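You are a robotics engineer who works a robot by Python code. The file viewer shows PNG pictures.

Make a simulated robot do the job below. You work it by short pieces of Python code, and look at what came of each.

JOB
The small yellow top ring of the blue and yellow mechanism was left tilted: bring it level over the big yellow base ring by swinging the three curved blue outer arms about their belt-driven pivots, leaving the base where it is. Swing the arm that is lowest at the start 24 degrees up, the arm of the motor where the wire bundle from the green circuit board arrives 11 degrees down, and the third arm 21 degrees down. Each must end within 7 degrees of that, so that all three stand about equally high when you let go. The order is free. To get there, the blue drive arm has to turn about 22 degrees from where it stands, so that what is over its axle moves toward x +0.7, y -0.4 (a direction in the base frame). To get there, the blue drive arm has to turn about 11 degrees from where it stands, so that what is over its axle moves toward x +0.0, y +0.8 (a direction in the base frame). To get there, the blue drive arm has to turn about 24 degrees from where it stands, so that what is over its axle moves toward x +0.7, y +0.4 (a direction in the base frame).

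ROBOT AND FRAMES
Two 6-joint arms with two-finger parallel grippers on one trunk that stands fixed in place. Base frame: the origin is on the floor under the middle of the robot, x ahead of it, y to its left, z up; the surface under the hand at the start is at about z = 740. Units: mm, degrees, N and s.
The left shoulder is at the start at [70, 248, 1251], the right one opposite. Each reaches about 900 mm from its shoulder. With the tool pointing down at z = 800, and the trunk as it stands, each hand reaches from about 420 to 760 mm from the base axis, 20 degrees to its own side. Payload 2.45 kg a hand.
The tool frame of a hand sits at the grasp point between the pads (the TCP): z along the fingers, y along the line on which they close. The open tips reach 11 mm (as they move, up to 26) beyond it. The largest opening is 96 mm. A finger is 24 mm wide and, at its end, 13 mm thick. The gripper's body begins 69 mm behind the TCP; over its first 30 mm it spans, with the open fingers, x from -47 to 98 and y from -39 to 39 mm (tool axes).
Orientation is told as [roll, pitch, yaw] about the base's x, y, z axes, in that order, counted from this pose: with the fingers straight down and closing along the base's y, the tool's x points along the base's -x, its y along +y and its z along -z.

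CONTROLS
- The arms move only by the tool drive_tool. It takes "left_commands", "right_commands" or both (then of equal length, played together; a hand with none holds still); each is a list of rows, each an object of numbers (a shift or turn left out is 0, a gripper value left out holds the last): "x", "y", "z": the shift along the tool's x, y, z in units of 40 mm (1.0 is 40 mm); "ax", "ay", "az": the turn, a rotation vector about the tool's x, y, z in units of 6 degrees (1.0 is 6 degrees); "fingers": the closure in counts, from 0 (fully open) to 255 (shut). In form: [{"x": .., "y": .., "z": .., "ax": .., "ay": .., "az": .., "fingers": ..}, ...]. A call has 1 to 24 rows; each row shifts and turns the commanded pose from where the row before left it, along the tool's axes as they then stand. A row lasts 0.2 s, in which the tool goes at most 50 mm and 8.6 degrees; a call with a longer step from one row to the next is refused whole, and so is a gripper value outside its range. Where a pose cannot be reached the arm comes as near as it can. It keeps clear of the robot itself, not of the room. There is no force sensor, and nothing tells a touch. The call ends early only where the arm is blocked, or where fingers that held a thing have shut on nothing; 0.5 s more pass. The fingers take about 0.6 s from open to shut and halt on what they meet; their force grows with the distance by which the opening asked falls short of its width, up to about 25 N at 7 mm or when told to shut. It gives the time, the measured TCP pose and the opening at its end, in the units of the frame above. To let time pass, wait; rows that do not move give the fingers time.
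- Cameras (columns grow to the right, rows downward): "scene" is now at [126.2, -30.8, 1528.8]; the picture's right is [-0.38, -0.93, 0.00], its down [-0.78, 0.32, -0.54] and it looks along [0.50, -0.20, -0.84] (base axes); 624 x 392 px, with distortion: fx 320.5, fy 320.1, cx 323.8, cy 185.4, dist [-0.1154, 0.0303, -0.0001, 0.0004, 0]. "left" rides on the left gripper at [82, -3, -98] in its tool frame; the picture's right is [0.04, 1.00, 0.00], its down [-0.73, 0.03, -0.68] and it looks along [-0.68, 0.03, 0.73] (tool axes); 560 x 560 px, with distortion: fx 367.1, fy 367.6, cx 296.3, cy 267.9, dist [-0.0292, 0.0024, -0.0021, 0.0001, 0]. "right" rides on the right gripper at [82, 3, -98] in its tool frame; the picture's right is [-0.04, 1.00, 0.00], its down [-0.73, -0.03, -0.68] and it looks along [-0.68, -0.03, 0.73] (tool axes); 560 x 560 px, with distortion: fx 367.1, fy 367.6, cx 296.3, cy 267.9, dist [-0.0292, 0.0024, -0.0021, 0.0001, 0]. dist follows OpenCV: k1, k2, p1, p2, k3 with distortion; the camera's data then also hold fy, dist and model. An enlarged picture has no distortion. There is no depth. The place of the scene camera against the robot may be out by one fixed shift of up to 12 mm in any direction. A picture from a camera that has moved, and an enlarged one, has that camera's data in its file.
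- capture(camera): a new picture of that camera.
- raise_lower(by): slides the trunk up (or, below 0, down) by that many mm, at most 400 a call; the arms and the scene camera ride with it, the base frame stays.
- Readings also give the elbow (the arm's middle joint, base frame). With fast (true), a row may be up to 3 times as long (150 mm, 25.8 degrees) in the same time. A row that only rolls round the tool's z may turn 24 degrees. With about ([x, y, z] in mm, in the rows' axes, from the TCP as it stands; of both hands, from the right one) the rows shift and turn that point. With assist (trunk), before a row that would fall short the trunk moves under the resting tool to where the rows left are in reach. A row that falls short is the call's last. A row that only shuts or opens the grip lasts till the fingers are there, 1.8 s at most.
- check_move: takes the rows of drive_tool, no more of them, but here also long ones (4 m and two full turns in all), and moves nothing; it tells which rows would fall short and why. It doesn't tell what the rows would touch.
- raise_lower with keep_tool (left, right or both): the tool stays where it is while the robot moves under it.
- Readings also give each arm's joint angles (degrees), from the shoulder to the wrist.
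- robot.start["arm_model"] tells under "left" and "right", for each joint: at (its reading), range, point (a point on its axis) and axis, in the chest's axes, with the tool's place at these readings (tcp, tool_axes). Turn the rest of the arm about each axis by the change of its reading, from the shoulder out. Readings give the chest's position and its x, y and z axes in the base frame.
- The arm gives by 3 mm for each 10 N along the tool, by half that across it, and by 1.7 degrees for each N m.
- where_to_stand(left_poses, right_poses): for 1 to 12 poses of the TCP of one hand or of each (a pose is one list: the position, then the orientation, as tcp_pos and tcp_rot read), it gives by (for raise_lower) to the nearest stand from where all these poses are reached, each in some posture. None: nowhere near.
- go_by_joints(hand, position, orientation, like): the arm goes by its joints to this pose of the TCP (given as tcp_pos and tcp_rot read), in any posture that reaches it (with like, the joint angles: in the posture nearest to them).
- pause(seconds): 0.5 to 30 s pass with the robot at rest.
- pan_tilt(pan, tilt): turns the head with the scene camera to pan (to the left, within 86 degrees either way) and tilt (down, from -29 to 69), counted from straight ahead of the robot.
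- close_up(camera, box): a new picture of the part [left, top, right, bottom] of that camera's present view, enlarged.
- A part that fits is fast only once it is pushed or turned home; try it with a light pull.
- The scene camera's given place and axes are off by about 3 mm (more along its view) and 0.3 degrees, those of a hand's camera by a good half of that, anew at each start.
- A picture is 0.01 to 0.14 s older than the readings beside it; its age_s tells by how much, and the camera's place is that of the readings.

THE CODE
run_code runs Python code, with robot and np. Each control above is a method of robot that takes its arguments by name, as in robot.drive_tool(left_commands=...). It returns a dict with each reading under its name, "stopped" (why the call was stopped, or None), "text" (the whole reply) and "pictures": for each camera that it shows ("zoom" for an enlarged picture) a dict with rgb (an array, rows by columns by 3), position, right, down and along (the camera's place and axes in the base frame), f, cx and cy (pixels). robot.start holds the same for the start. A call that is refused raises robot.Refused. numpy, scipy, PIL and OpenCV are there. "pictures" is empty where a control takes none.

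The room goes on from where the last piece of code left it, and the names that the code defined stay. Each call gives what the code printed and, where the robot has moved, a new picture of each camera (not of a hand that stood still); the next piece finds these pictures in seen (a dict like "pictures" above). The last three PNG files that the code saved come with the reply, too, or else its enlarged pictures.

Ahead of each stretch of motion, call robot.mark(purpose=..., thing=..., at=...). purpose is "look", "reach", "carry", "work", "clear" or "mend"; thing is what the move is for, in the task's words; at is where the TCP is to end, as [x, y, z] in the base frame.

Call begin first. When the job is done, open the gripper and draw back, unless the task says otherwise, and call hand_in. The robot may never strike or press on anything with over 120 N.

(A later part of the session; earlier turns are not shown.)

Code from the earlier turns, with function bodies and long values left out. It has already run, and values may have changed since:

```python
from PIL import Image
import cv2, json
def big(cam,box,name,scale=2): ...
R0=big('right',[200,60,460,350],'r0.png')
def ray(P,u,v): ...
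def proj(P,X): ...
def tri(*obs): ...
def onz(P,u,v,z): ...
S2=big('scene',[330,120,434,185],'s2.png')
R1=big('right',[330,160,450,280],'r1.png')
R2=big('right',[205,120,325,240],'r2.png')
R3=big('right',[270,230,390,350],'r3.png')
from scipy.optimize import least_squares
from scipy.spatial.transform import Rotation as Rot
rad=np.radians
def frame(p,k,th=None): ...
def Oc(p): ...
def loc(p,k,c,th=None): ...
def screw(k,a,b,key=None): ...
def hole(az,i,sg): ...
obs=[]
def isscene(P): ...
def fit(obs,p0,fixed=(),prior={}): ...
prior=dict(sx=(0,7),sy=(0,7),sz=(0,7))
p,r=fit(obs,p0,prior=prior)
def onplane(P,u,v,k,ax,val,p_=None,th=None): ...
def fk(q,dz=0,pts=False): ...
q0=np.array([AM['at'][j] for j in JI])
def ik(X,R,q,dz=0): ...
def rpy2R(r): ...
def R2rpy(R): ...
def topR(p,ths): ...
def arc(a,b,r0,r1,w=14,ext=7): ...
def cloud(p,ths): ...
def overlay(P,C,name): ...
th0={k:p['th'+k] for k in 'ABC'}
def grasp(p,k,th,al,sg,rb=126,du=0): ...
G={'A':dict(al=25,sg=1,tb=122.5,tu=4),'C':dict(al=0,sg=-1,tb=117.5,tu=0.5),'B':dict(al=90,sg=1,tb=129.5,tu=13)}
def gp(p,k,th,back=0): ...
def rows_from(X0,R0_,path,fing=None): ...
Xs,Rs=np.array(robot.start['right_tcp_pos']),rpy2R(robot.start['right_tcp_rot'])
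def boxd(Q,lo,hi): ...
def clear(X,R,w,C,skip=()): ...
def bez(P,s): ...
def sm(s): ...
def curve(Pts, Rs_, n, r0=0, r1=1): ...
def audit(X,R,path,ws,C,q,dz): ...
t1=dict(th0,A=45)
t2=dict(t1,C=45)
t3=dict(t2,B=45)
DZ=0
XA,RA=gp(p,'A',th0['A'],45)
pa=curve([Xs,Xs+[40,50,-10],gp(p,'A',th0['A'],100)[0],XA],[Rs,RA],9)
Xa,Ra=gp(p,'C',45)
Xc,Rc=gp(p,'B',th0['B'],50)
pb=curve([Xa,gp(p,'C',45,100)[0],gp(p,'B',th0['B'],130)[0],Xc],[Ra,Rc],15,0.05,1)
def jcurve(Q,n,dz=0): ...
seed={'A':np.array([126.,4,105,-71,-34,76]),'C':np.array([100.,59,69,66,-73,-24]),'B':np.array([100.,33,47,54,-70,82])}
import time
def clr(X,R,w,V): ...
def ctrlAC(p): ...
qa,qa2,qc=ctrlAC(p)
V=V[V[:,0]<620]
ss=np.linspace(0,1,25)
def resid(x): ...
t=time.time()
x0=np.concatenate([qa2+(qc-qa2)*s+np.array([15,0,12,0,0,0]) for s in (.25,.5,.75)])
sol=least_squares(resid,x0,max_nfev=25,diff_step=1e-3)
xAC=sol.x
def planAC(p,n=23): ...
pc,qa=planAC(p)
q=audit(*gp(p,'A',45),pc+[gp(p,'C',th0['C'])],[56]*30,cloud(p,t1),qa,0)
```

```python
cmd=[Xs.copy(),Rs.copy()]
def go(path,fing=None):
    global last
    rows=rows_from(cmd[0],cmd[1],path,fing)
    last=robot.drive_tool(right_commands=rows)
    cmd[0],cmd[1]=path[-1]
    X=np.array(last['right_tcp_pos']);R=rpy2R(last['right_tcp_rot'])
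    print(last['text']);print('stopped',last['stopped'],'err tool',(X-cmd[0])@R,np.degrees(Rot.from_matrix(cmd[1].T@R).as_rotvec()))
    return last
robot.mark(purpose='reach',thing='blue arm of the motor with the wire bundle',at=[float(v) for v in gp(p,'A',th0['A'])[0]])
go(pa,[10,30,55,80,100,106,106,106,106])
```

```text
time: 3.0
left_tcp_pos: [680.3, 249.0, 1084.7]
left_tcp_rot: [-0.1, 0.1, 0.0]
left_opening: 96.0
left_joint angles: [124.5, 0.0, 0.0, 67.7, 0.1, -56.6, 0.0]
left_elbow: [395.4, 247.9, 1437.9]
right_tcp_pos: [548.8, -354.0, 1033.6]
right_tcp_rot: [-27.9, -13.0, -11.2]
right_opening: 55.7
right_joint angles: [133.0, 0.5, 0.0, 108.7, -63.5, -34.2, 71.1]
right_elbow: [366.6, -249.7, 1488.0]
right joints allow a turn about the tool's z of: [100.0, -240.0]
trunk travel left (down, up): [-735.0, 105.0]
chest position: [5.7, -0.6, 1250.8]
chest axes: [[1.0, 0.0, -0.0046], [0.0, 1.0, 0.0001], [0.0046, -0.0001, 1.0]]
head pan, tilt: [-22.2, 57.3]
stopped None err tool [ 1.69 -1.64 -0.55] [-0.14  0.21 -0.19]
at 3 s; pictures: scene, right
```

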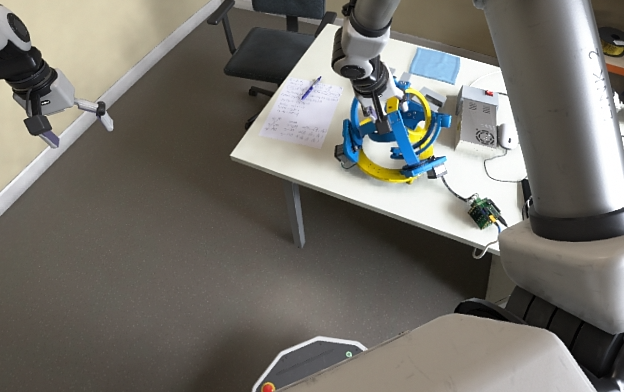

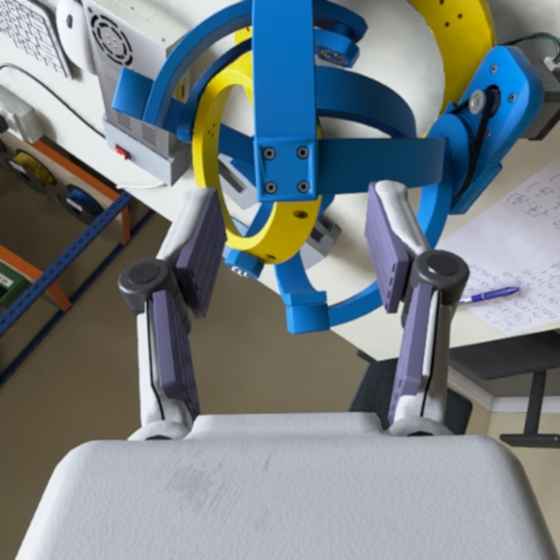

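```python
Q1=big('right',[226,110,346,230],'q1.png')
Q2=big('right',[410,0,540,130],'q2.png')
Q3=big('right',[90,40,400,350],'q3.png')
print(proj(Q1,np.array([screw('A',a,b)(p) for a in (1,-1) for b in (-1,1)])))
print(proj(Q2,np.array([hole(120,i,s)(p) for i,s in [(0,0),(1,-1),(1,1),(2,-1),(2,1)]])),proj(Q2,loc(p,'B',[p['m0'],p['m1'],p['m2']],0)))
```

```text
[[513.12 378.69]
 [823.62 367.48]
 [527.28 695.67]
 [829.51 685.44]]
[[ 337.86   17.69]
 [ 377.85  211.88]
 [ 178.8   -77.41]
 [ 490.7   140.26]
 [ 269.06 -191.75]] [[620.11 865.25]]
at 3 s; pictures: q1.png, q2.png, q3.png
```

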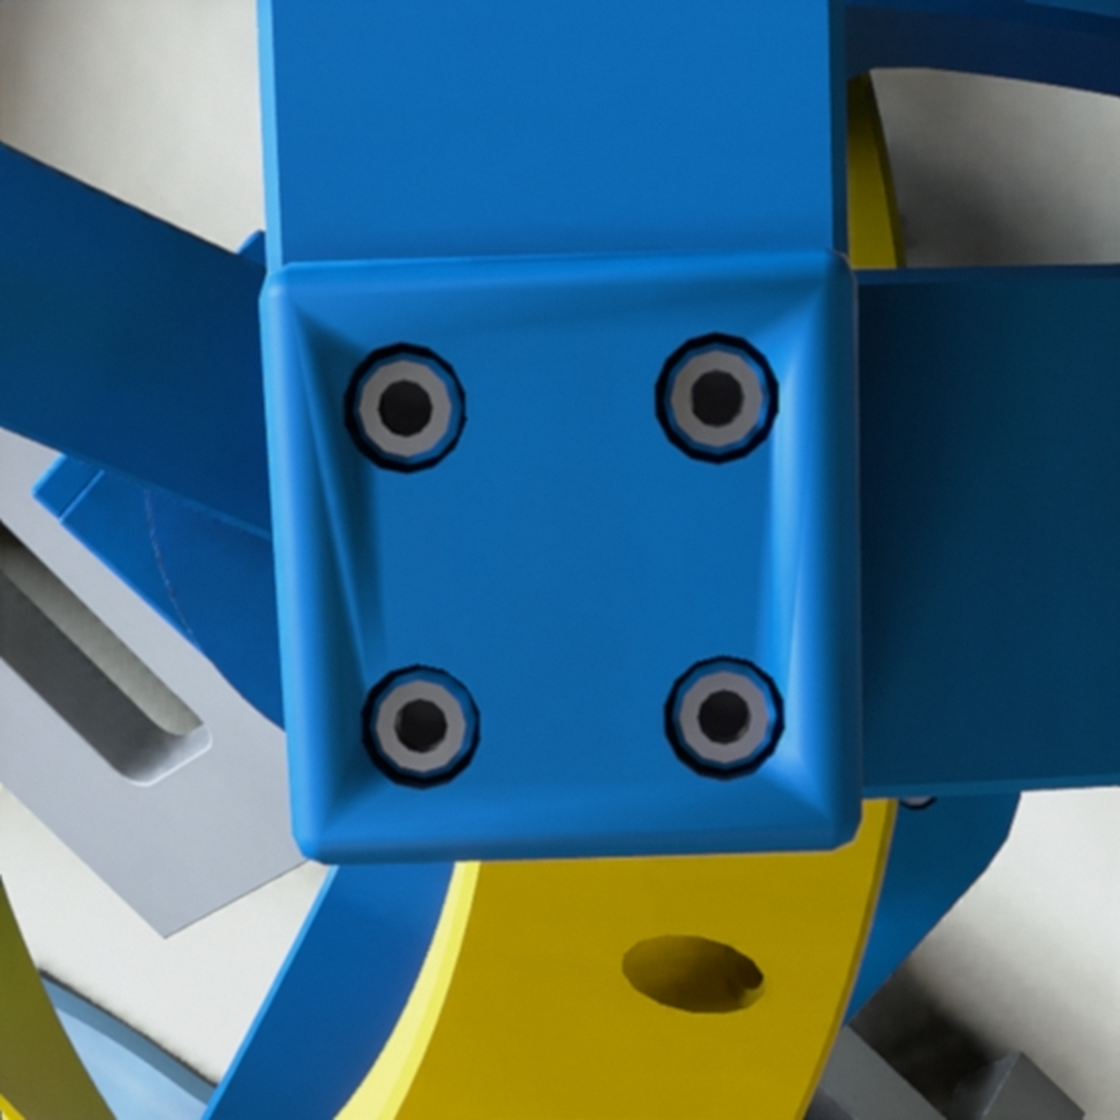

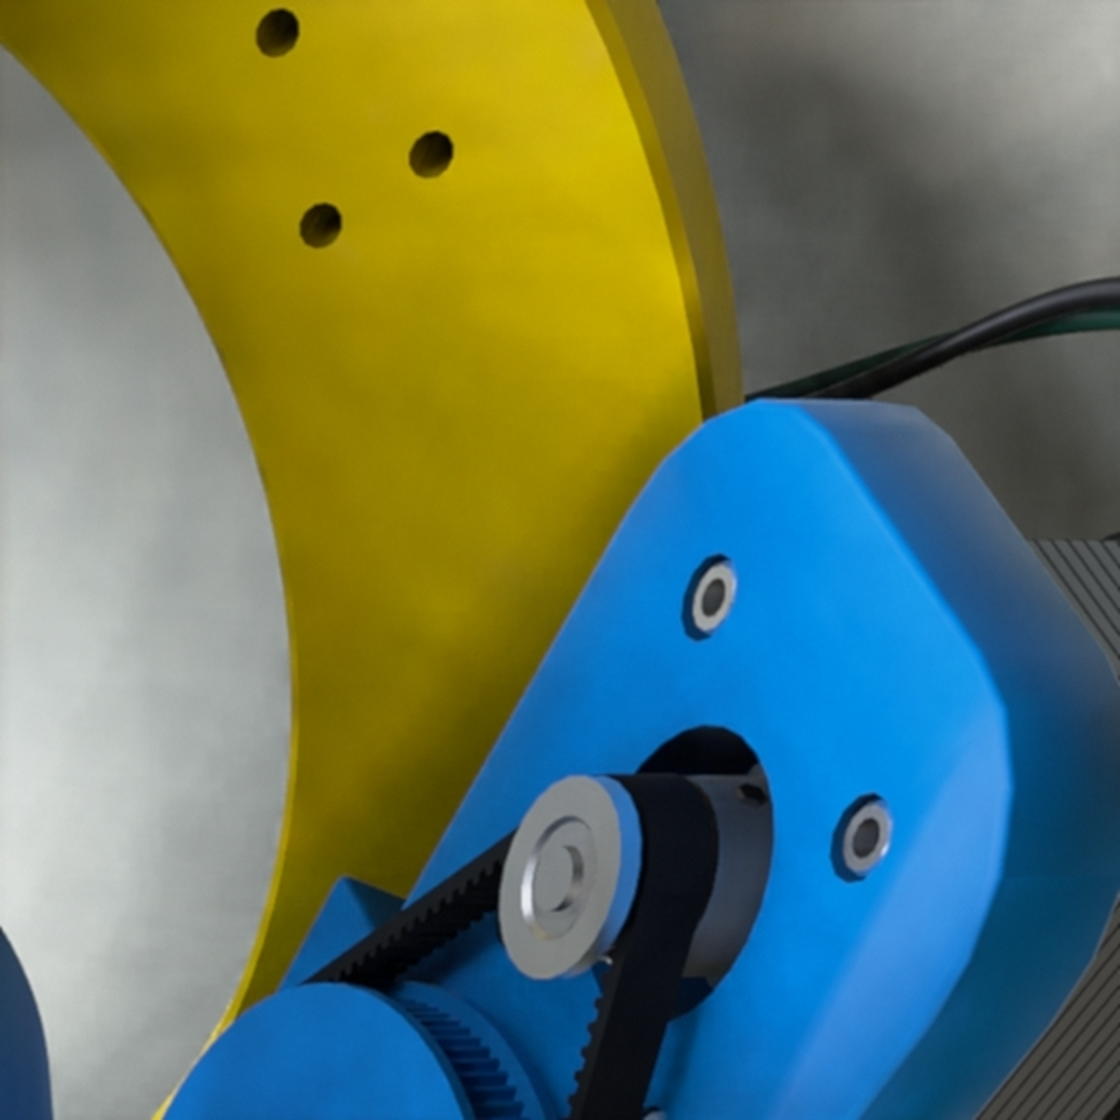

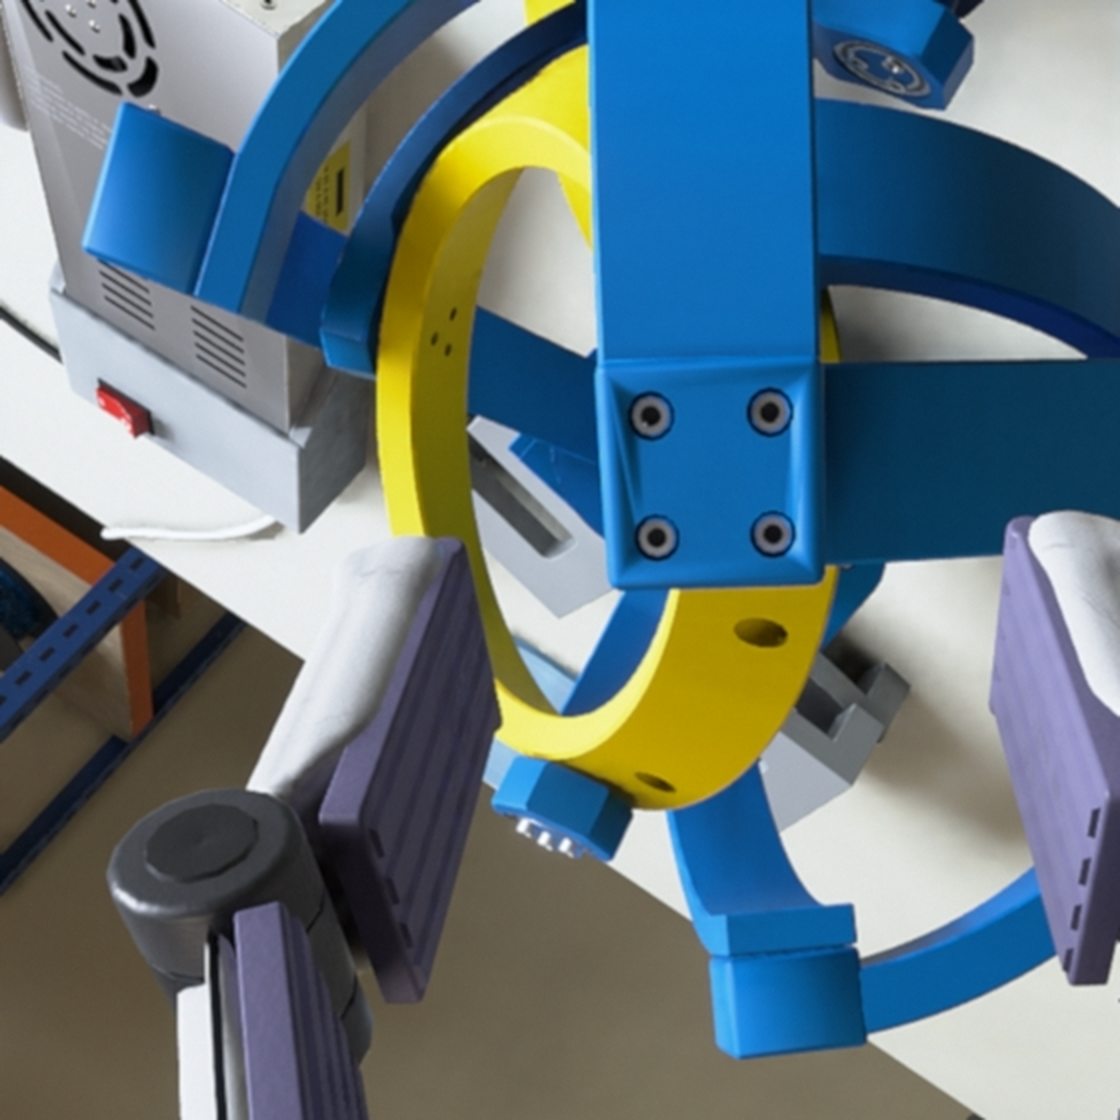

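```python
def tag(P,rep):
    P['T']=(np.array(rep['right_tcp_pos']),rpy2R(rep['right_tcp_rot']));return P
for P in (R0,R1,R2,R3): tag(P,robot.start)
for P in (Q1,Q2,Q3): tag(P,last)
def cam(P,p):
    P=dict(P)
    if 'T' in P:
        R=P['T'][1];t=R@np.array([p['hx'],p['hy'],p['hz']]);w=R@rad([p['ha'],p['hb'],p['hc']])
    else: t=np.array([p['sx'],p['sy'],p['sz']]);w=rad([p['sa'],p['sb'],p['sc']])
    M=Rot.from_rotvec(w).as_matrix()
    P['position']=P['position']+t
    for k in ('right','down','along'): P[k]=M@P[k]
    return P
def fit(obs,p0,fixed=(),prior={}):
    keys=[k for k in p0 if k not in fixed]
    def res(x,det=False):
        p=dict(p0);p.update(zip(keys,x));r=[];cc={}
        for P,u,v,f,n in obs:
            if id(P) not in cc: cc[id(P)]=cam(P,p)
            X=f(p);d=np.linalg.norm(X-P['position'])
            r+=list((proj(cc[id(P)],X)[0]-[u,v])/P['f']*d/0.4)
        if det: return np.array(r).reshape(-1,2)*0.4
        for k,(m,s) in prior.items(): r.append((p[k]-m)/s)
        return np.array(r)
    s=least_squares(res,[p0[k] for k in keys],loss='soft_l1',f_scale=2)
    p=dict(p0);p.update(zip(keys,s.x))
    sd=np.sqrt(np.diag(np.linalg.pinv(s.jac.T@s.jac)))
    print(', '.join('%s %.2f±%.2f'%(k,p[k],d) for k,d in zip(keys,sd)))
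    return p,res(s.x,True)
n0=len(obs)
for u,v,a,b in [(405,407,1,-1),(717,398,1,1),(421,726,-1,-1),(724,717,-1,1)]: obs.append((Q1,u,v,screw('A',a,b),'scrA2'))
for u,v,i,sg in [(277,32,0,0),(321,225,1,-1),(431,153,2,-1)]: obs.append((Q2,u,v,hole(120,i,sg),'hole2'))
obs.append((Q2,556,877,lambda p:loc(p,'B',[p['m0'],p['m1'],p['m2']],0),'pul'))
obs.append((Q3,882,68,lambda p:loc(p,'C',[0,p['eb'],p['re']]),'elbC'))
def ms(i): return lambda p:loc(p,'B',[p['n0'],p['n%db'%i],p['n%dt'%i]],0)
for P,a,b in [(Q2,(713,597),(866,837)),(R1,(792,192),(937,330)),(S2,(298,447),(232,376))]:
    obs.append((P,*a,ms(1),'ms1'));obs.append((P,*b,ms(2),'ms2'))
def fing(P,i,sg): return lambda p:P['T'][0]+P['T'][1]@np.array([p['f%dx'%i],sg*27.85,p['f%dz'%i]])
for u,v,i,sg in [(464,547,1,-1),(1007,525,1,1),(420,1000,2,-1),(1070,982,2,1)]: obs.append((Q3,u,v,fing(Q3,i,sg),'fing'))
p.update(hx=0,hy=0,hz=0,ha=0,hb=0,hc=0,sa=0,sb=0,sc=0,n0=145,n1b=-15,n1t=-73,n2b=15,n2t=-73,f1x=11,f1z=22,f2x=-11,f2z=-20)
prior.update(hx=(0,1.2),hy=(0,1.2),hz=(0,1.2),ha=(0,.17),hb=(0,.17),hc=(0,.17),sa=(0,.3),sb=(0,.3),sc=(0,.3),e=(35.26,.3))
p,r=fit(obs,p,prior=prior)
print(np.abs(r[:n0]).max())
for o,e in list(zip(obs,r))[n0:]: print(o[4],e)
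```

```text
x 618.92±1.52, y -454.83±0.59, z 899.21±1.01, psi 2.71±0.13, e 35.24±0.17, thA 34.13±0.17, thB 23.54±0.26, thC 69.15±0.15, s 7.52±0.07, du 0.19±0.45, Rb 133.31±0.53, rh0 105.32±0.35, rh1 100.78±0.31, rh2 110.88±0.34, ah1 8.52±0.08, ah2 8.51±0.07, zb 783.21±1.21, rp 117.84±0.49, eb 0.29±0.34, re 84.41±0.40, m0 130.53±0.45, m1 0.31±0.55, m2 -57.00±0.28, sx 3.64±2.26, sy -3.30±1.45, sz -4.86±3.08, hx 1.92±1.58, hy 0.36±0.29, hz -3.40±1.31, ha 0.11±0.07, hb -0.08±0.08, hc 0.06±0.12, sa -0.08±0.11, sb 0.21±0.09, sc -0.08±0.13, n0 142.52±0.68, n1b -15.57±0.69, n1t -72.44±0.43, n2b 15.64±0.63, n2t -72.53±0.40, f1x 13.62±1.77, f1z 17.41±1.74, f2x -3.71±1.85, f2z -28.30±1.47
0.5320706562904811
scrA2 [ 0.21 -0.07]
scrA2 [ 0.08 -0.11]
scrA2 [ 0.19 -0.25]
scrA2 [ 0.1  -0.24]
hole2 [-0.03 -0.1 ]
hole2 [-0.12 -0.11]
hole2 [-0.03 -0.  ]
pul [ 0.17 -0.03]
elbC [ 0.01 -0.1 ]
ms1 [-0.16 -0.11]
ms2 [-0.28 -0.14]
ms1 [0.11 0.24]
ms2 [0.08 0.07]
ms1 [-0.01  0.14]
ms2 [-0.38  0.06]
fing [ 0.12 -0.15]
fing [0.19 0.14]
fing [-0.2  -0.08]
fing [-0.26  0.09]
at 3 s; pictures: none, as the robot has not moved
```

```python
for P in (R0,R1,R2,R3): P['view']='v0'
for P in (Q1,Q2,Q3): P['view']='v1'
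def addview(v):
    for a in 'xyz': p[v+a]=0;prior[v+a]=(0,.6)
    for a in 'abc': p[v+a]=0;prior[v+a]=(0,.1)
addview('v0');addview('v1')
def cam(P,p):
    P=dict(P)
    if 'T' in P:
        R=P['T'][1];t=R@np.array([p['hx'],p['hy'],p['hz']]);w=R@rad([p['ha'],p['hb'],p['hc']])
        if 'view' in P:
            v=P['view'];t=t+[p[v+a] for a in 'xyz'];w=w+rad([p[v+a] for a in 'abc'])
    else: t=np.array([p['sx'],p['sy'],p['sz']]);w=rad([p['sa'],p['sb'],p['sc']])
    M=Rot.from_rotvec(w).as_matrix()
    P['position']=P['position']+t
    for k in ('right','down','along'): P[k]=M@P[k]
    return P
Q3f={k:v for k,v in Q3.items() if k!='view'}
obs=[(Q3f,)+o[1:] if o[4]=='fing' else o for o in obs]
p,r=fit(obs,p,prior=prior)
th0={k:p['th'+k] for k in 'ABC'}
def line(Xb,Rb,fr):
    Xa,Ra=cmd;w=Rot.from_matrix(Ra.T@Rb).as_rotvec()
    return [(Xa+(Xb-Xa)*s,Ra@Rot.from_rotvec(w*s).as_matrix()) for s in fr]
off=0.6*(cmd[0]-np.array(last['right_tcp_pos']))
Xg,Rg=gp(p,'A',th0['A']);print(Xg,(Xg-np.array(last['right_tcp_pos']))@Rg)
assert np.linalg.norm(Oc(p)-[619,-454.8,899])<4
robot.mark(purpose='reach',thing='blue arm of the motor with the wire bundle',at=[float(v) for v in Xg])
go(line(Xg+off,Rg,[.2,.55,.85,1,1,1]),[106,106,115,135,165,194])
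```

```text
x 618.30±1.44, y -455.04±0.81, z 898.25±1.64, psi 2.74±0.16, e 35.25±0.17, thA 34.17±0.20, thB 23.39±0.26, thC 69.06±0.15, s 7.47±0.07, du -0.02±0.47, Rb 132.58±0.70, rh0 104.73±0.50, rh1 100.22±0.46, rh2 110.25±0.51, ah1 8.51±0.08, ah2 8.50±0.07, zb 782.79±2.09, rp 117.12±0.65, eb 0.05±0.36, re 84.09±0.48, m0 129.77±0.65, m1 0.25±0.55, m2 -56.69±0.35, sx 6.33±2.38, sy -6.10±2.11, sz -8.90±3.02, hx 0.57±1.22, hy 0.25±0.32, hz -0.70±1.19, ha 0.07±0.10, hb 0.05±0.10, hc 0.05±0.13, sa -0.07±0.12, sb 0.26±0.09, sc -0.07±0.15, n0 141.45±0.88, n1b -15.24±0.69, n1t -72.21±0.48, n2b 15.74±0.62, n2t -72.23±0.47, f1x 12.53±1.43, f1z 20.28±1.70, f2x -4.88±1.52, f2z -25.41±1.42, v0x 0.24±0.55, v0y 0.01±0.58, v0z 0.54±0.60, v0a -0.04±0.08, v0b -0.02±0.08, v0c -0.01±0.09, v1x -0.29±0.56, v1y 0.03±0.57, v1z -0.46±0.59, v1a -0.00±0.09, v1b 0.04±0.08, v1c -0.01±0.09
[ 550.47 -376.41 1000.54] [ 1.96 -3.23 39.79]
time: 5.1
left_tcp_pos: [680.2, 249.1, 1084.7]
left_tcp_rot: [-0.1, 0.1, 0.0]
left_opening: 96.0
left_joint angles: [124.5, 0.0, 0.0, 67.7, 0.1, -56.6, 0.0]
left_elbow: [395.4, 247.9, 1437.9]
right_tcp_pos: [549.6, -376.0, 1000.6]
right_tcp_rot: [-28.1, -13.6, -11.2]
right_opening: 28.8
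right_joint angles: [128.8, 4.4, 0.0, 108.3, -74.3, -33.7, 79.4]
right_elbow: [385.7, -276.2, 1460.7]
right joints allow a turn about the tool's z of: [90.0, -250.0]
trunk travel left (down, up): [-735.0, 105.0]
chest position: [5.7, -0.5, 1250.8]
chest axes: [[1.0, 0.0001, -0.0046], [-0.0001, 1.0, 0.0], [0.0046, 0.0, 1.0]]
head pan, tilt: [-22.2, 57.3]
stopped None err tool [ 1.9  -0.92 -0.68] [-0.13  0.03 -0.24]
at 5 s; pictures: scene, right
```

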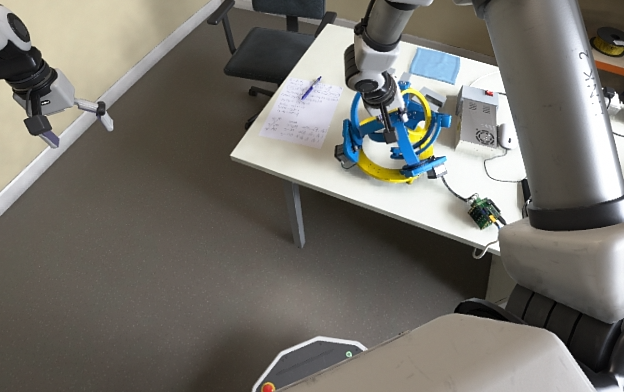

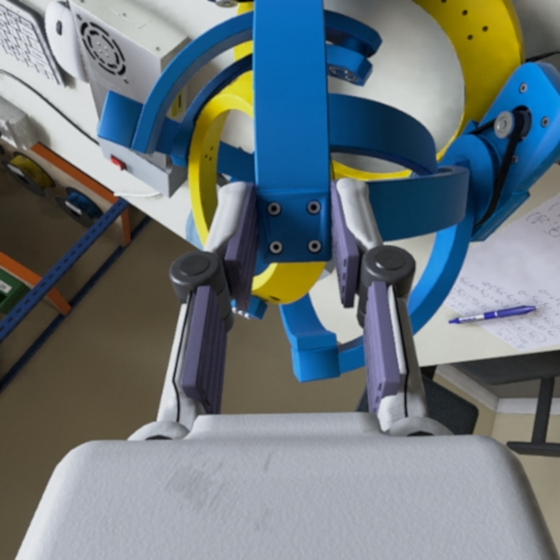

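```python
def swing(k,deg,n):
    u=frame(p,k)[:,0];O=Oc(p);X,R=cmd
    w=np.minimum(np.minimum((np.arange(n)+.8)/2,(n-np.arange(n)-.2)/2),1);c=np.cumsum(w)/w.sum()
    out=[]
    for s in c:
        M=Rot.from_rotvec(u*rad(deg*s)).as_matrix();out.append((O+M@(X-O),M@R))
    return out
path=swing('A',11.1,5)
robot.mark(purpose='work',thing='blue arm of the motor with the wire bundle',at=[float(v) for v in path[-1][0]])
go(path)
W1=tag(big('right',[236,165,356,285],'w1.png'),last)
W2=tag(big('right',[400,0,560,160],'w2.png'),last)
W3=tag(big('right',[0,0,560,560],'w3.png'),last)
def overlay(P,C,name):
    im=P['rgb'].copy();Pc=cam(P,p)
    for k,v in C.items():
        for u,w in proj(Pc,v): cv2.circle(im,(int(u),int(w)),1,(255,0,0) if k!='ring' else (255,0,255),-1)
    H=np.array([hole(az,i,s)(p) for az in (0,120,-120) for i,s in [(0,0),(1,-1),(1,1),(2,-1),(2,1)]])
    for u,w in proj(Pc,H): cv2.circle(im,(int(u),int(w)),3,(0,255,0),-1)
    Image.fromarray(im).save(name)
overlay(W3,cloud(p,dict(th0,A=45.1)),'w3.png')
p['tA1']=45.1
print(proj(cam(W1,p),np.array([screw('A',a,b,'tA1')(p) for a in (1,-1) for b in (-1,1)])))
print(proj(cam(W2,p),np.array([hole(120,i,s)(p) for i,s in [(0,0),(1,-1),(1,1),(2,-1),(2,1)]]+[ms(1)(p),ms(2)(p)])))
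```

```text
time: 6.4
left_tcp_pos: [680.3, 249.1, 1084.6]
left_tcp_rot: [-0.1, 0.1, 0.0]
left_opening: 96.0
left_joint angles: [124.6, -0.1, 0.0, 67.8, 0.0, -56.5, 0.0]
left_elbow: [400.5, 247.9, 1437.3]
right_tcp_pos: [557.7, -353.0, 987.4]
right_tcp_rot: [-37.4, -16.2, -15.5]
right_opening: 28.8
right_joint angles: [122.6, -4.6, 0.0, 101.9, -66.3, -42.0, 84.3]
right_elbow: [403.8, -217.0, 1428.7]
right joints allow a turn about the tool's z of: [90.0, -250.0]
trunk travel left (down, up): [-735.0, 105.0]
chest position: [6.0, -0.3, 1250.9]
chest axes: [[1.0, -0.0001, -0.0049], [0.0001, 1.0, -0.0002], [0.0049, 0.0002, 1.0]]
head pan, tilt: [-22.2, 57.3]
stopped None err tool [ 2.85 -1.78 -2.44] [ 0.22  0.07 -0.03]
[[369.86 389.87]
 [737.57 378.26]
 [388.43 746.73]
 [744.6  736.82]]
[[ 560.23    9.68]
 [ 613.13  194.33]
 [ 397.65  -72.21]
 [ 723.42  119.23]
 [ 479.02 -189.37]
 [1003.08  559.63]
 [1132.3   819.52]]
at 7 s; pictures: scene, right, w1.png, w2.png, w3.png
```

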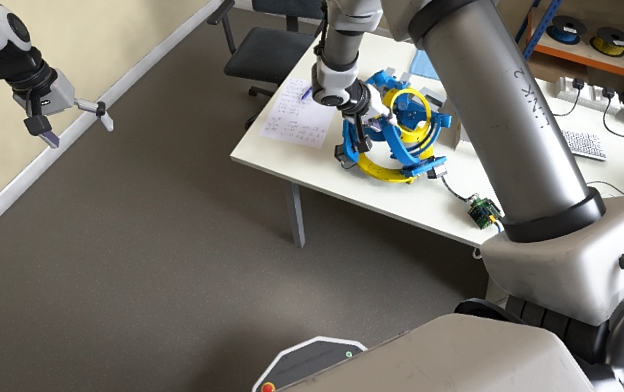

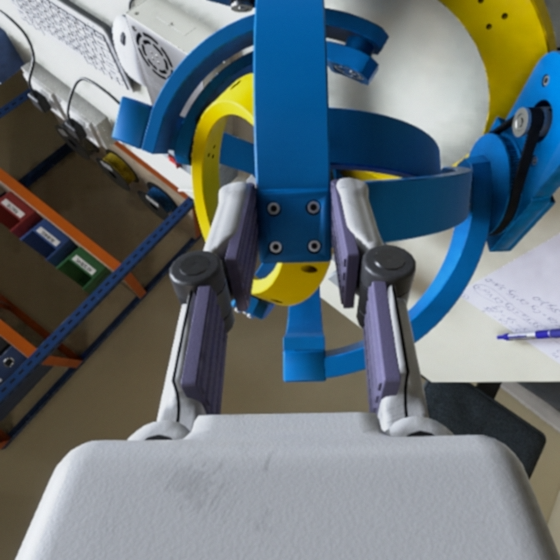

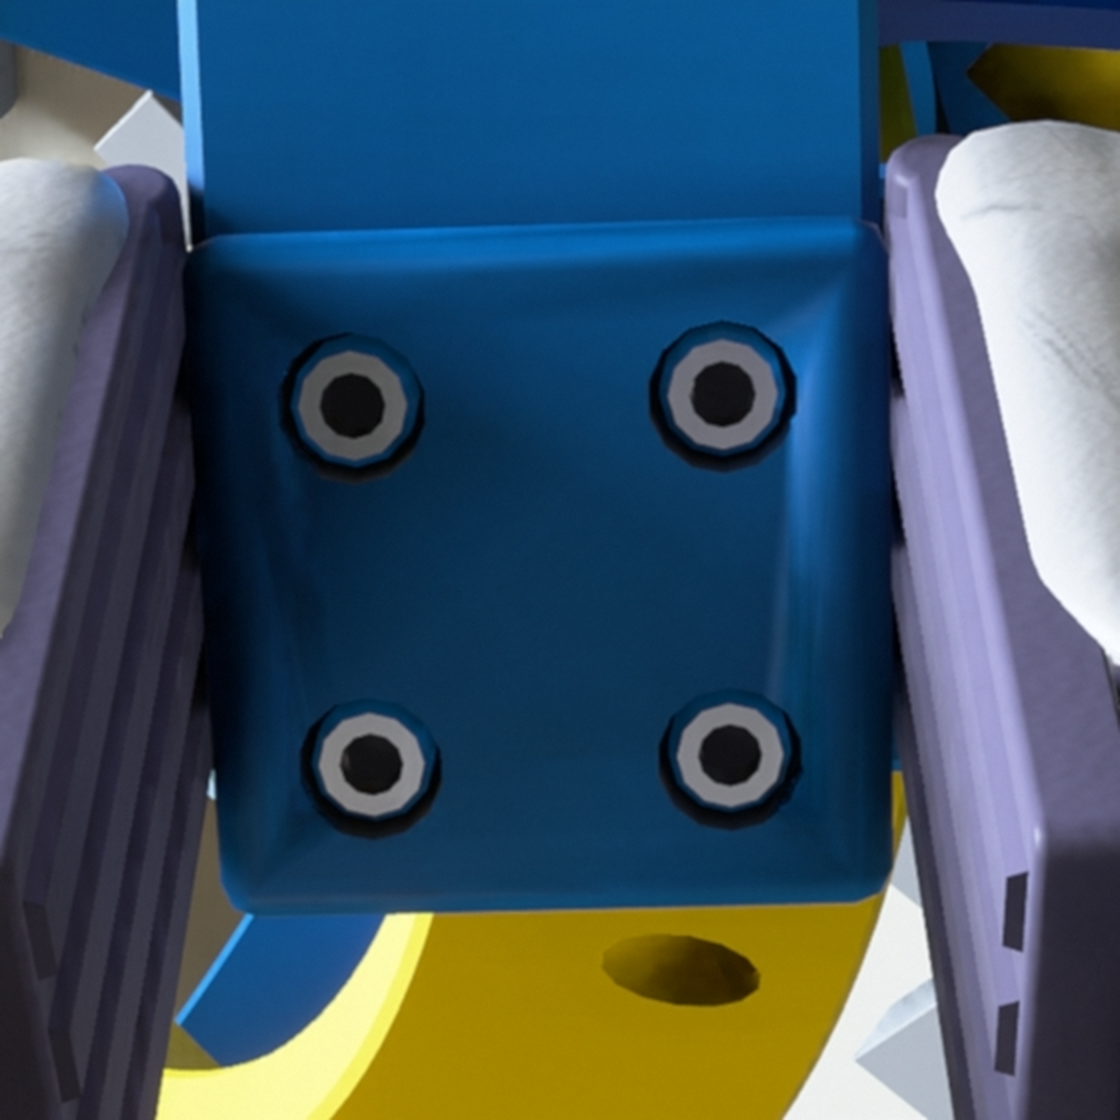

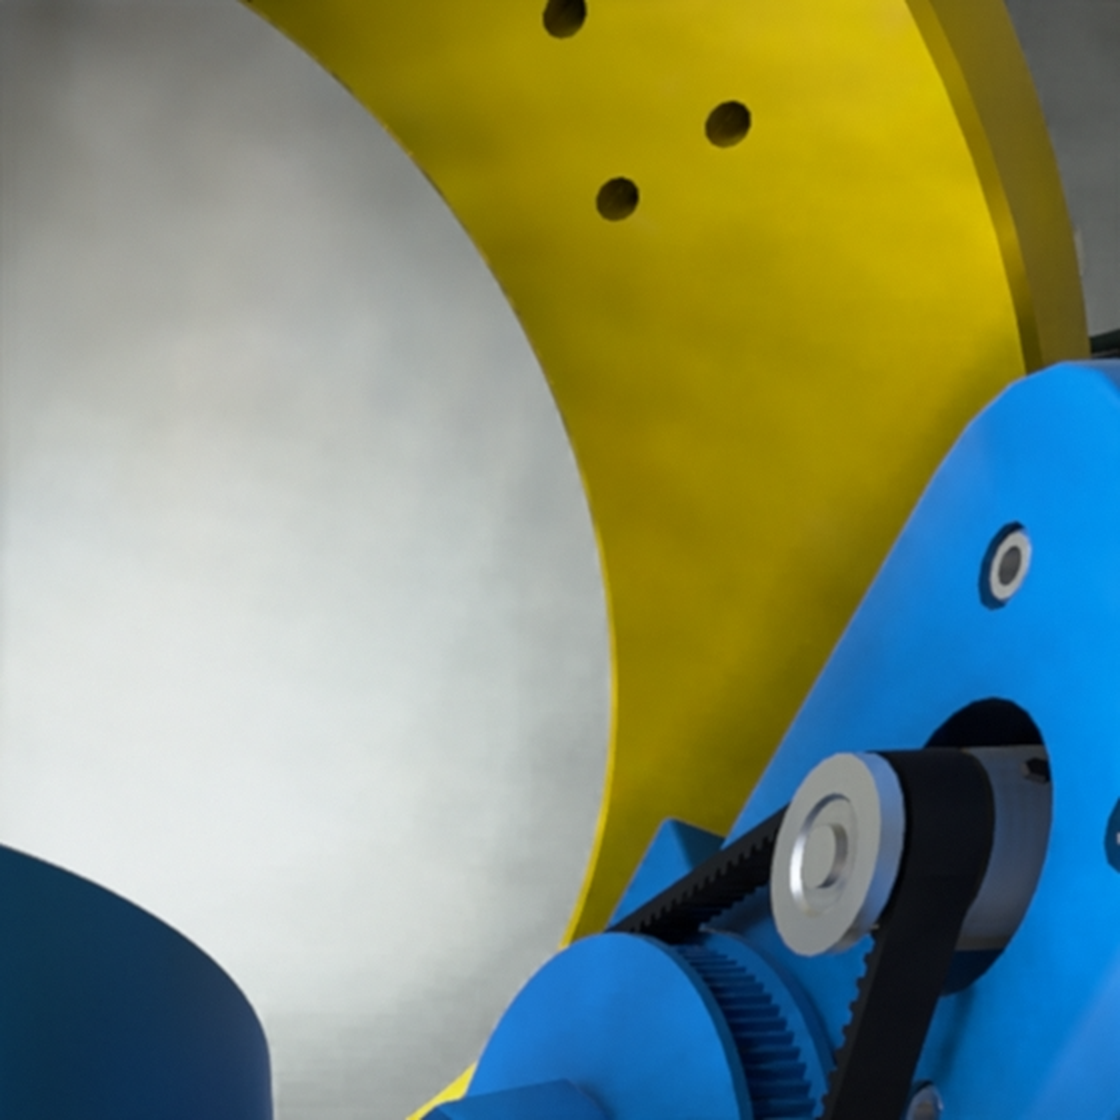

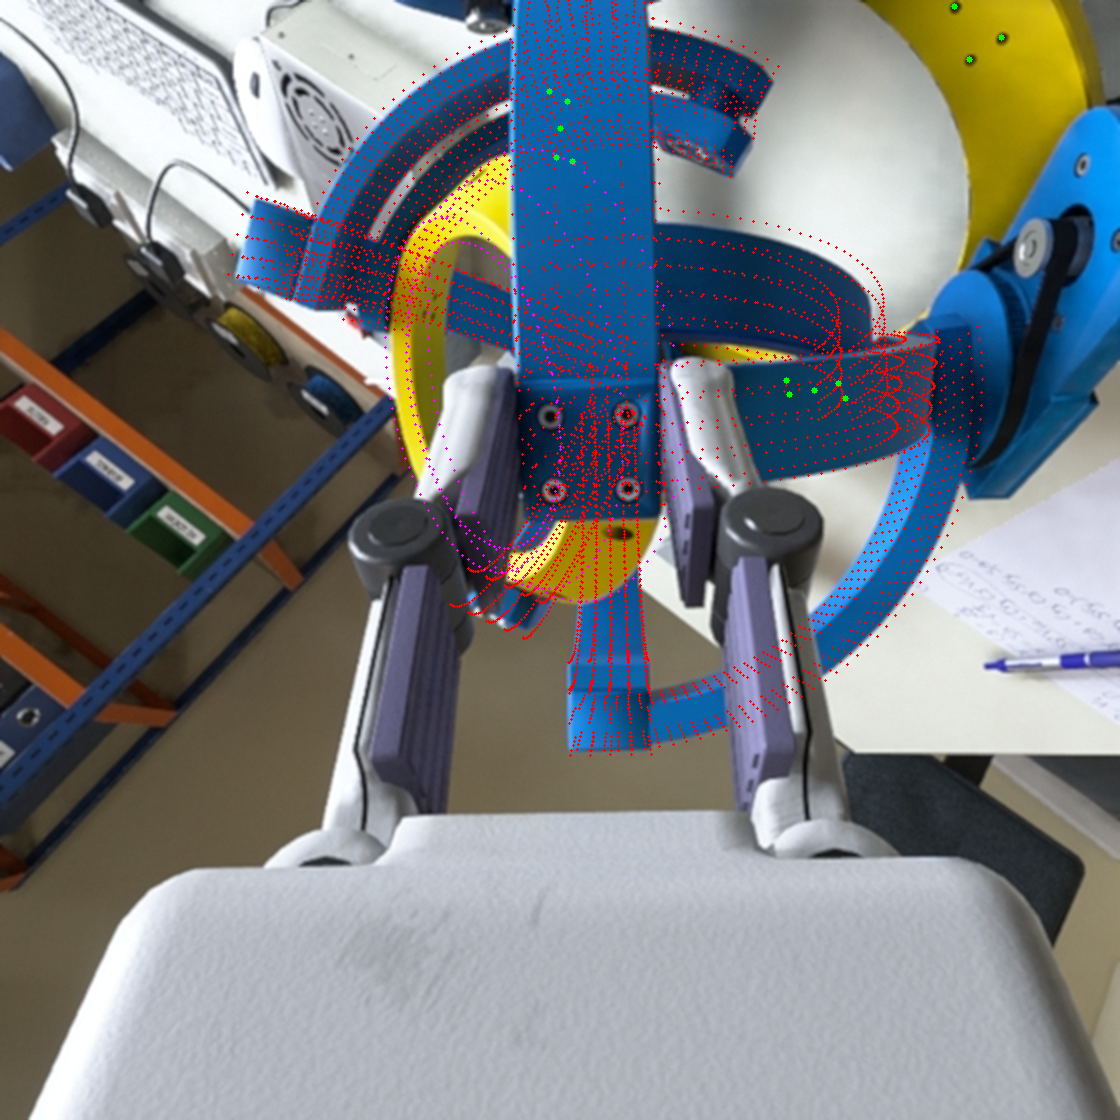

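```python
for P in (W1,W2,W3): P['view']='v2'
addview('v2')
for u,v,a,b in [(352,405,1,-1),(723,394,1,1),(371,764,-1,-1),(730,754,-1,1)]: obs.append((W1,u,v,screw('A',a,b,'tA1'),'scrA3'))
for u,v,i,sg in [(564,15,0,0),(617,199,1,-1),(728,124,2,-1)]: obs.append((W2,u,v,hole(120,i,sg),'hole3'))
obs.append((W2,822,855,lambda p:loc(p,'B',[p['m0'],p['m1'],p['m2']],0),'pul'));obs.append((W2,1009,565,ms(1),'ms1'))
p,r=fit(obs,p,prior=prior)
th0={k:p['th'+k] for k in 'ABC'};t1=dict(th0,A=45);t2=dict(t1,C=45);t3=dict(t2,B=45)
G['C']['tb']=116.5
def ctrlAC(p):
    qa=ik(cmd[0],cmd[1],seed['A'])[0];qa2=ik(cmd[0]-cmd[1][:,2]*55,cmd[1],seed['A'])[0]
    qc=ik(*gp(p,'C',p['thC'],50),seed['C'])[0]
    return qa,qa2,qc
qa,qa2,qc=ctrlAC(p)
V=np.vstack([v[::1 if 'blk' in k else 3] for k,v in cloud(p,t1).items()]);V=V[V[:,0]<620]
ss=np.linspace(0,1,45)
def resid(x):
    Q=[qa,qa2]+list(x.reshape(-1,6))+[qc];qs=[bez(Q,s) for s in ss];A=[fk(q) for q in qs];r=[]
    for a,b,q1,q2 in zip(A,A[1:],qs,qs[1:]):
        r+=list((b[0]-a[0])/9)+list(np.degrees(Rot.from_matrix(a[1].T@b[1]).as_rotvec())/3)+list((q2-q1)/12)
    for s,q,a in zip(ss,qs,A):
        need=np.interp(s,[0,.1,.25,1],[0,5,30,30])
        r+=[max(0,need-clr(*a,56,V))*.3,max(0,q[1]-74)*.5,max(0,q[4]+25)*.5]
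    return np.array(r)
x0=np.concatenate([qa2+(qc-qa2)*s+np.array([15,0,12,0,0,0]) for s in (.2,.4,.6,.8)])
sol=least_squares(resid,x0,max_nfev=60,x_scale=10);print(sol.cost,sol.nfev);xAC=sol.x
pc=jcurve([qa,qa2]+list(xAC.reshape(-1,6))+[qc],22);pc[-1]=gp(p,'C',p['thC'],50)
q=audit(*cmd,pc+[gp(p,'C',th0['C'])],[56]*30,cloud(p,t1),qa,0)
print(robot.check_move(right_commands=rows_from(*cmd,pc+[gp(p,'C',69),gp(p,'C',45)]))['text'])
```

```text
x 618.41±1.32, y -454.92±0.78, z 898.29±1.35, psi 2.73±0.15, e 35.26±0.16, thA 34.16±0.19, thB 23.39±0.26, thC 69.06±0.15, s 7.48±0.07, du -0.04±0.45, Rb 132.60±0.62, rh0 104.72±0.44, rh1 100.22±0.41, rh2 110.26±0.45, ah1 8.51±0.07, ah2 8.50±0.07, zb 782.82±1.71, rp 117.13±0.61, eb 0.04±0.35, re 84.09±0.45, m0 129.74±0.59, m1 0.26±0.53, m2 -56.68±0.32, sx 6.43±2.30, sy -6.00±2.04, sz -8.71±2.87, hx 0.57±1.22, hy 0.26±0.32, hz -0.56±1.13, ha 0.07±0.09, hb 0.05±0.10, hc 0.05±0.13, sa -0.06±0.12, sb 0.27±0.09, sc -0.07±0.15, n0 141.51±0.80, n1b -15.24±0.68, n1t -72.21±0.45, n2b 15.72±0.60, n2t -72.20±0.44, f1x 12.54±1.43, f1z 20.43±1.65, f2x -4.87±1.52, f2z -25.26±1.37, v0x 0.33±0.54, v0y 0.10±0.56, v0z 0.69±0.61, v0a -0.03±0.08, v0b -0.03±0.08, v0c -0.01±0.09, v1x -0.20±0.50, v1y 0.13±0.49, v1z -0.30±0.49, v1a 0.01±0.08, v1b 0.04±0.07, v1c 0.00±0.09, tA1 44.72±0.27, v2x -0.17±0.50, v2y -0.19±0.51, v2z -0.26±0.50, v2a -0.01±0.09, v2b 0.00±0.08, v2c -0.01±0.09
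39.337492662909675 33
[ 561. -351.  993.] step 9 0.8 [123.  -4. 100. -64. -42.  81.] 0 (13.1, 'f+', 'blkA') forearm 221
[ 559. -354. 1008.] step 15 3.5 [126.  -3. 101. -61. -41.  78.] 0 (4.1, 'f+', 'blkA') forearm 230
[ 556. -363. 1024.] step 19 6.3 [129.   2. 103. -57. -38.  74.] 0 (12.6, 'f+', 'blkA') forearm 239
[ 552. -372. 1035.] step 15 6.7 [132.   7. 104. -54. -36.  69.] 0 (18.9, 'f+', 'blkA') forearm 247
[ 548. -381. 1043.] step 12 6.9 [135.  12. 105. -51. -34.  65.] 0 (23.8, 'f+', 'blkA') forearm 254
[ 544. -390. 1046.] step 11 7.0 [137.  18. 105. -47. -33.  59.] 0 (28.4, 'f+', 'blkA') forearm 259
[ 540. -402. 1046.] step 12 6.9 [139.  24. 105. -43. -32.  54.] 0 (30.9, 'f+', 'blkA') forearm 263
[ 535. -415. 1043.] step 14 6.7 [140.  31. 104. -39. -33.  48.] 0 (32.4, 'f+', 'blkA') forearm 265
[ 530. -430. 1038.] step 17 6.5 [140.  37. 102. -35. -34.  43.] 0 (36.8, 'f+', 'blkA') forearm 269
[ 525. -446. 1032.] step 18 6.4 [140.  43. 100. -31. -35.  37.] 0 (45.8, 'f+', 'blkA') forearm 274
[ 520. -462. 1026.] step 18 6.4 [141.  49.  97. -27. -37.  32.] 0 (58.7, 'f+', 'blkA') forearm 267
[ 515. -478. 1021.] step 17 6.5 [141.  55.  95. -23. -40.  27.] 0 (54.2, 'f-', 'blkC') forearm 257
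[ 510. -493. 1017.] step 16 6.6 [141.  60.  92. -18. -42.  22.] 0 (46.6, 'f-', 'blkC') forearm 250
[ 506. -506. 1012.] step 15 6.7 [141.  65.  89. -13. -45.  17.] 0 (41.3, 'f-', 'blkC') forearm 247
[ 501. -519. 1008.] step 14 6.7 [140.  69.  86.  -7. -48.  12.] 0 (37.6, 'f-', 'blkC') forearm 245
[ 496. -532. 1002.] step 15 6.7 [138.  71.  83.   1. -51.   6.] 0 (34.7, 'f-', 'blkC') forearm 247
[ 492. -545.  996.] step 16 6.6 [134.  73.  80.  10. -55.   0.] 0 (33.9, 'f-', 'blkC') forearm 251
[ 488. -559.  987.] step 17 6.5 [128.  73.  76.  21. -60.  -6.] 0 (35.8, 'f-', 'blkC') forearm 257
[ 487. -572.  976.] step 17 6.5 [120.  71.  72.  34. -65. -12.] 0 (36.7, 'f+', 'blkC') forearm 261
[ 488. -580.  963.] step 15 5.6 [112.  69.  70.  46. -70. -17.] 0 (36.8, 'f+', 'blkC') forearm 263
[ 489. -584.  956.] step 8 3.5 [108.  68.  69.  52. -72. -19.] 0 (37.1, 'f+', 'blkC') forearm 263
[ 489. -586.  954.] step 3 1.4 [107.  68.  69.  54. -73. -20.] 0 (37.6, 'f+', 'blkC') forearm 264
[ 523. -552.  939.] step 50 0.0 [102.  60.  70.  64. -72. -24.] 0 (9.9, 'f-', 'arc2C') forearm 214
every row is in reach
at 7 s; pictures: scene
```

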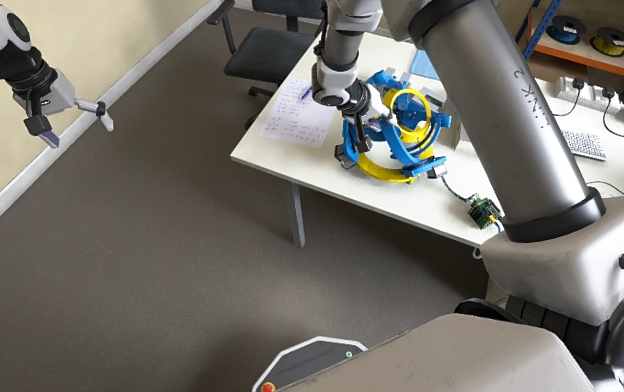

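```python
qa2=ik(cmd[0]-cmd[1][:,2]*95,cmd[1],seed['A'])[0]
def resid(x):
    Q=[qa,qa2]+list(x.reshape(-1,6))+[qc];qs=[bez(Q,s) for s in ss];A=[fk(q) for q in qs];r=[]
    for a,b,q1,q2 in zip(A,A[1:],qs,qs[1:]):
        r+=list((b[0]-a[0])/9)+list(np.degrees(Rot.from_matrix(a[1].T@b[1]).as_rotvec())/3)+list((q2-q1)/12)
    for s,q,a in zip(ss,qs,A):
        need=np.interp(s,[0,.03,.08,.16,1],[0,0,20,32,32])
        r+=[max(0,need-clr(*a,56,V))*.3,max(0,q[1]-72)*.5,max(0,q[4]+25)*.5]
    return np.array(r)
sol=least_squares(resid,xAC,max_nfev=60,x_scale=10);xAC=sol.x
pc=jcurve([qa,qa2]+list(xAC.reshape(-1,6))+[qc],21);pc[-1]=gp(p,'C',p['thC'],50)
q=audit(*cmd,pc,[56]*30,cloud(p,t1),qa,0)
print(robot.check_move(right_commands=rows_from(*cmd,pc+[gp(p,'C',69),gp(p,'C',45)]))['text'])
```

```text
[ 561. -349.  994.] step 10 0.3 [123.  -5. 100. -63. -42.  81.] 0 (13.4, 'f-', 'blkA') forearm 223
[ 561. -345. 1014.] step 20 2.9 [126.  -5. 101. -59. -42.  78.] 0 (14.3, 'f+', 'blkA') forearm 241
[ 557. -351. 1035.] step 22 6.6 [130.  -1. 102. -54. -39.  73.] 0 (28.0, 'f+', 'blkA') forearm 254
[ 553. -361. 1047.] step 16 7.2 [134.   5. 104. -50. -37.  68.] 0 (34.2, 'f+', 'blkA') forearm 261
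[ 548. -372. 1052.] step 13 7.4 [136.  11. 104. -47. -36.  63.] 0 (35.4, 'f+', 'blkA') forearm 265
[ 543. -384. 1052.] step 13 7.4 [138.  17. 104. -43. -34.  58.] 0 (34.8, 'f+', 'blkA') forearm 265
[ 538. -398. 1048.] step 15 7.3 [139.  24. 104. -40. -34.  53.] 0 (32.9, 'f+', 'blkA') forearm 264
[ 533. -414. 1042.] step 18 7.1 [139.  31. 103. -37. -34.  47.] 0 (31.9, 'f+', 'blkA') forearm 265
[ 528. -431. 1035.] step 19 6.9 [140.  38. 101. -33. -35.  42.] 0 (37.0, 'f+', 'blkA') forearm 268
[ 523. -450. 1029.] step 20 6.8 [140.  45.  99. -30. -36.  36.] 0 (48.5, 'f+', 'blkA') forearm 273
[ 517. -468. 1024.] step 20 6.9 [141.  52.  97. -26. -38.  31.] 0 (61.6, 'f-', 'blkC') forearm 263
[ 513. -485. 1020.] step 18 7.0 [142.  58.  94. -21. -41.  25.] 0 (51.6, 'f-', 'blkC') forearm 255
[ 508. -501. 1016.] step 17 7.1 [142.  63.  90. -16. -44.  20.] 0 (44.8, 'f-', 'blkC') forearm 250
[ 503. -516. 1012.] step 16 7.2 [141.  67.  87.  -9. -47.  14.] 0 (40.4, 'f-', 'blkC') forearm 248
[ 498. -530. 1007.] step 16 7.2 [139.  70.  83.  -2. -51.   8.] 0 (37.0, 'f-', 'blkC') forearm 249
[ 493. -545. 1000.] step 17 7.1 [135.  72.  79.   8. -56.   2.] 0 (36.2, 'f-', 'blkC') forearm 253
[ 489. -560.  991.] step 18 7.0 [129.  72.  75.  19. -61.  -4.] 0 (37.9, 'f-', 'blkC') forearm 258
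[ 487. -573.  978.] step 19 6.9 [120.  70.  71.  33. -66. -11.] 0 (38.3, 'f+', 'blkC') forearm 263
[ 488. -581.  964.] step 16 6.1 [112.  69.  69.  45. -70. -16.] 0 (37.6, 'f+', 'blkC') forearm 263
[ 489. -584.  956.] step 8 3.9 [108.  68.  69.  52. -72. -19.] 0 (37.3, 'f+', 'blkC') forearm 264
[ 489. -586.  954.] step 3 1.5 [107.  68.  69.  54. -73. -20.] 0 (37.6, 'f+', 'blkC') forearm 264
every row is in reach
at 7 s; pictures: scene
```

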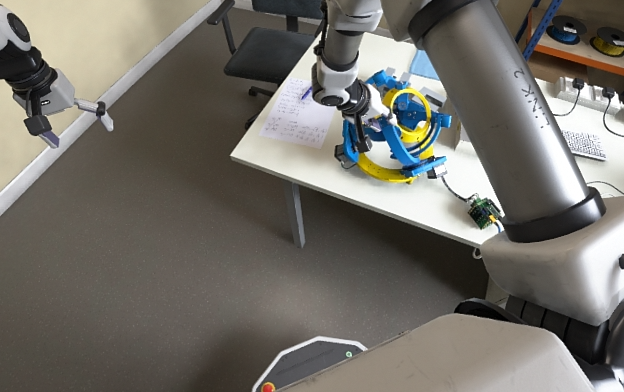

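```python
robot.mark(purpose='clear',thing='blue arm of the motor with the wire bundle',at=[float(v) for v in cmd[0]])
rr=robot.drive_tool(right_commands=[{'fingers':106}]);print(rr['right_opening'],rr['stopped'])
assert rr['right_opening']>50
robot.mark(purpose='reach',thing='lowest blue arm',at=[float(v) for v in gp(p,'C',th0['C'])[0]])
go(pc)
E1=tag(big('right',[236,95,356,215],'e1.png'),last)
E3=tag(big('right',[0,0,560,560],'e3.png'),last)
overlay(E3,cloud(p,t1),'e3.png')
print(proj(cam(E1,p),np.array([screw('C',a,b)(p) for a in (1,-1) for b in (-1,1)])))
```

```text
56.6 None
time: 12.5
left_tcp_pos: [679.7, 246.3, 1084.2]
left_tcp_rot: [-0.1, 0.1, 0.0]
left_opening: 96.0
left_joint angles: [124.3, 0.1, 0.0, 67.4, 0.0, -56.8, -0.1]
left_elbow: [397.6, 246.4, 1437.4]
right_tcp_pos: [486.2, -585.4, 955.5]
right_tcp_rot: [68.9, 35.3, -57.3]
right_opening: 56.6
right_joint angles: [111.4, 70.3, 0.0, 71.4, 49.8, -69.9, -18.8]
right_elbow: [198.0, -601.1, 1266.4]
right joints allow a turn about the tool's z of: [190.0, -150.0]
trunk travel left (down, up): [-735.0, 105.0]
chest position: [4.5, -2.3, 1251.1]
chest axes: [[1.0, 0.0, -0.0038], [0.0, 1.0, 0.0019], [0.0038, -0.0019, 1.0]]
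head pan, tilt: [-22.2, 57.3]
stopped None err tool [ 2.27 -0.71 -2.35] [ 0.14 -0.01  0.05]
[[741.8  819.32]
 [456.99 829.51]
 [739.82 549.95]
 [437.9  561.5 ]]
at 12 s; pictures: scene, right, e1.png, e3.png
```

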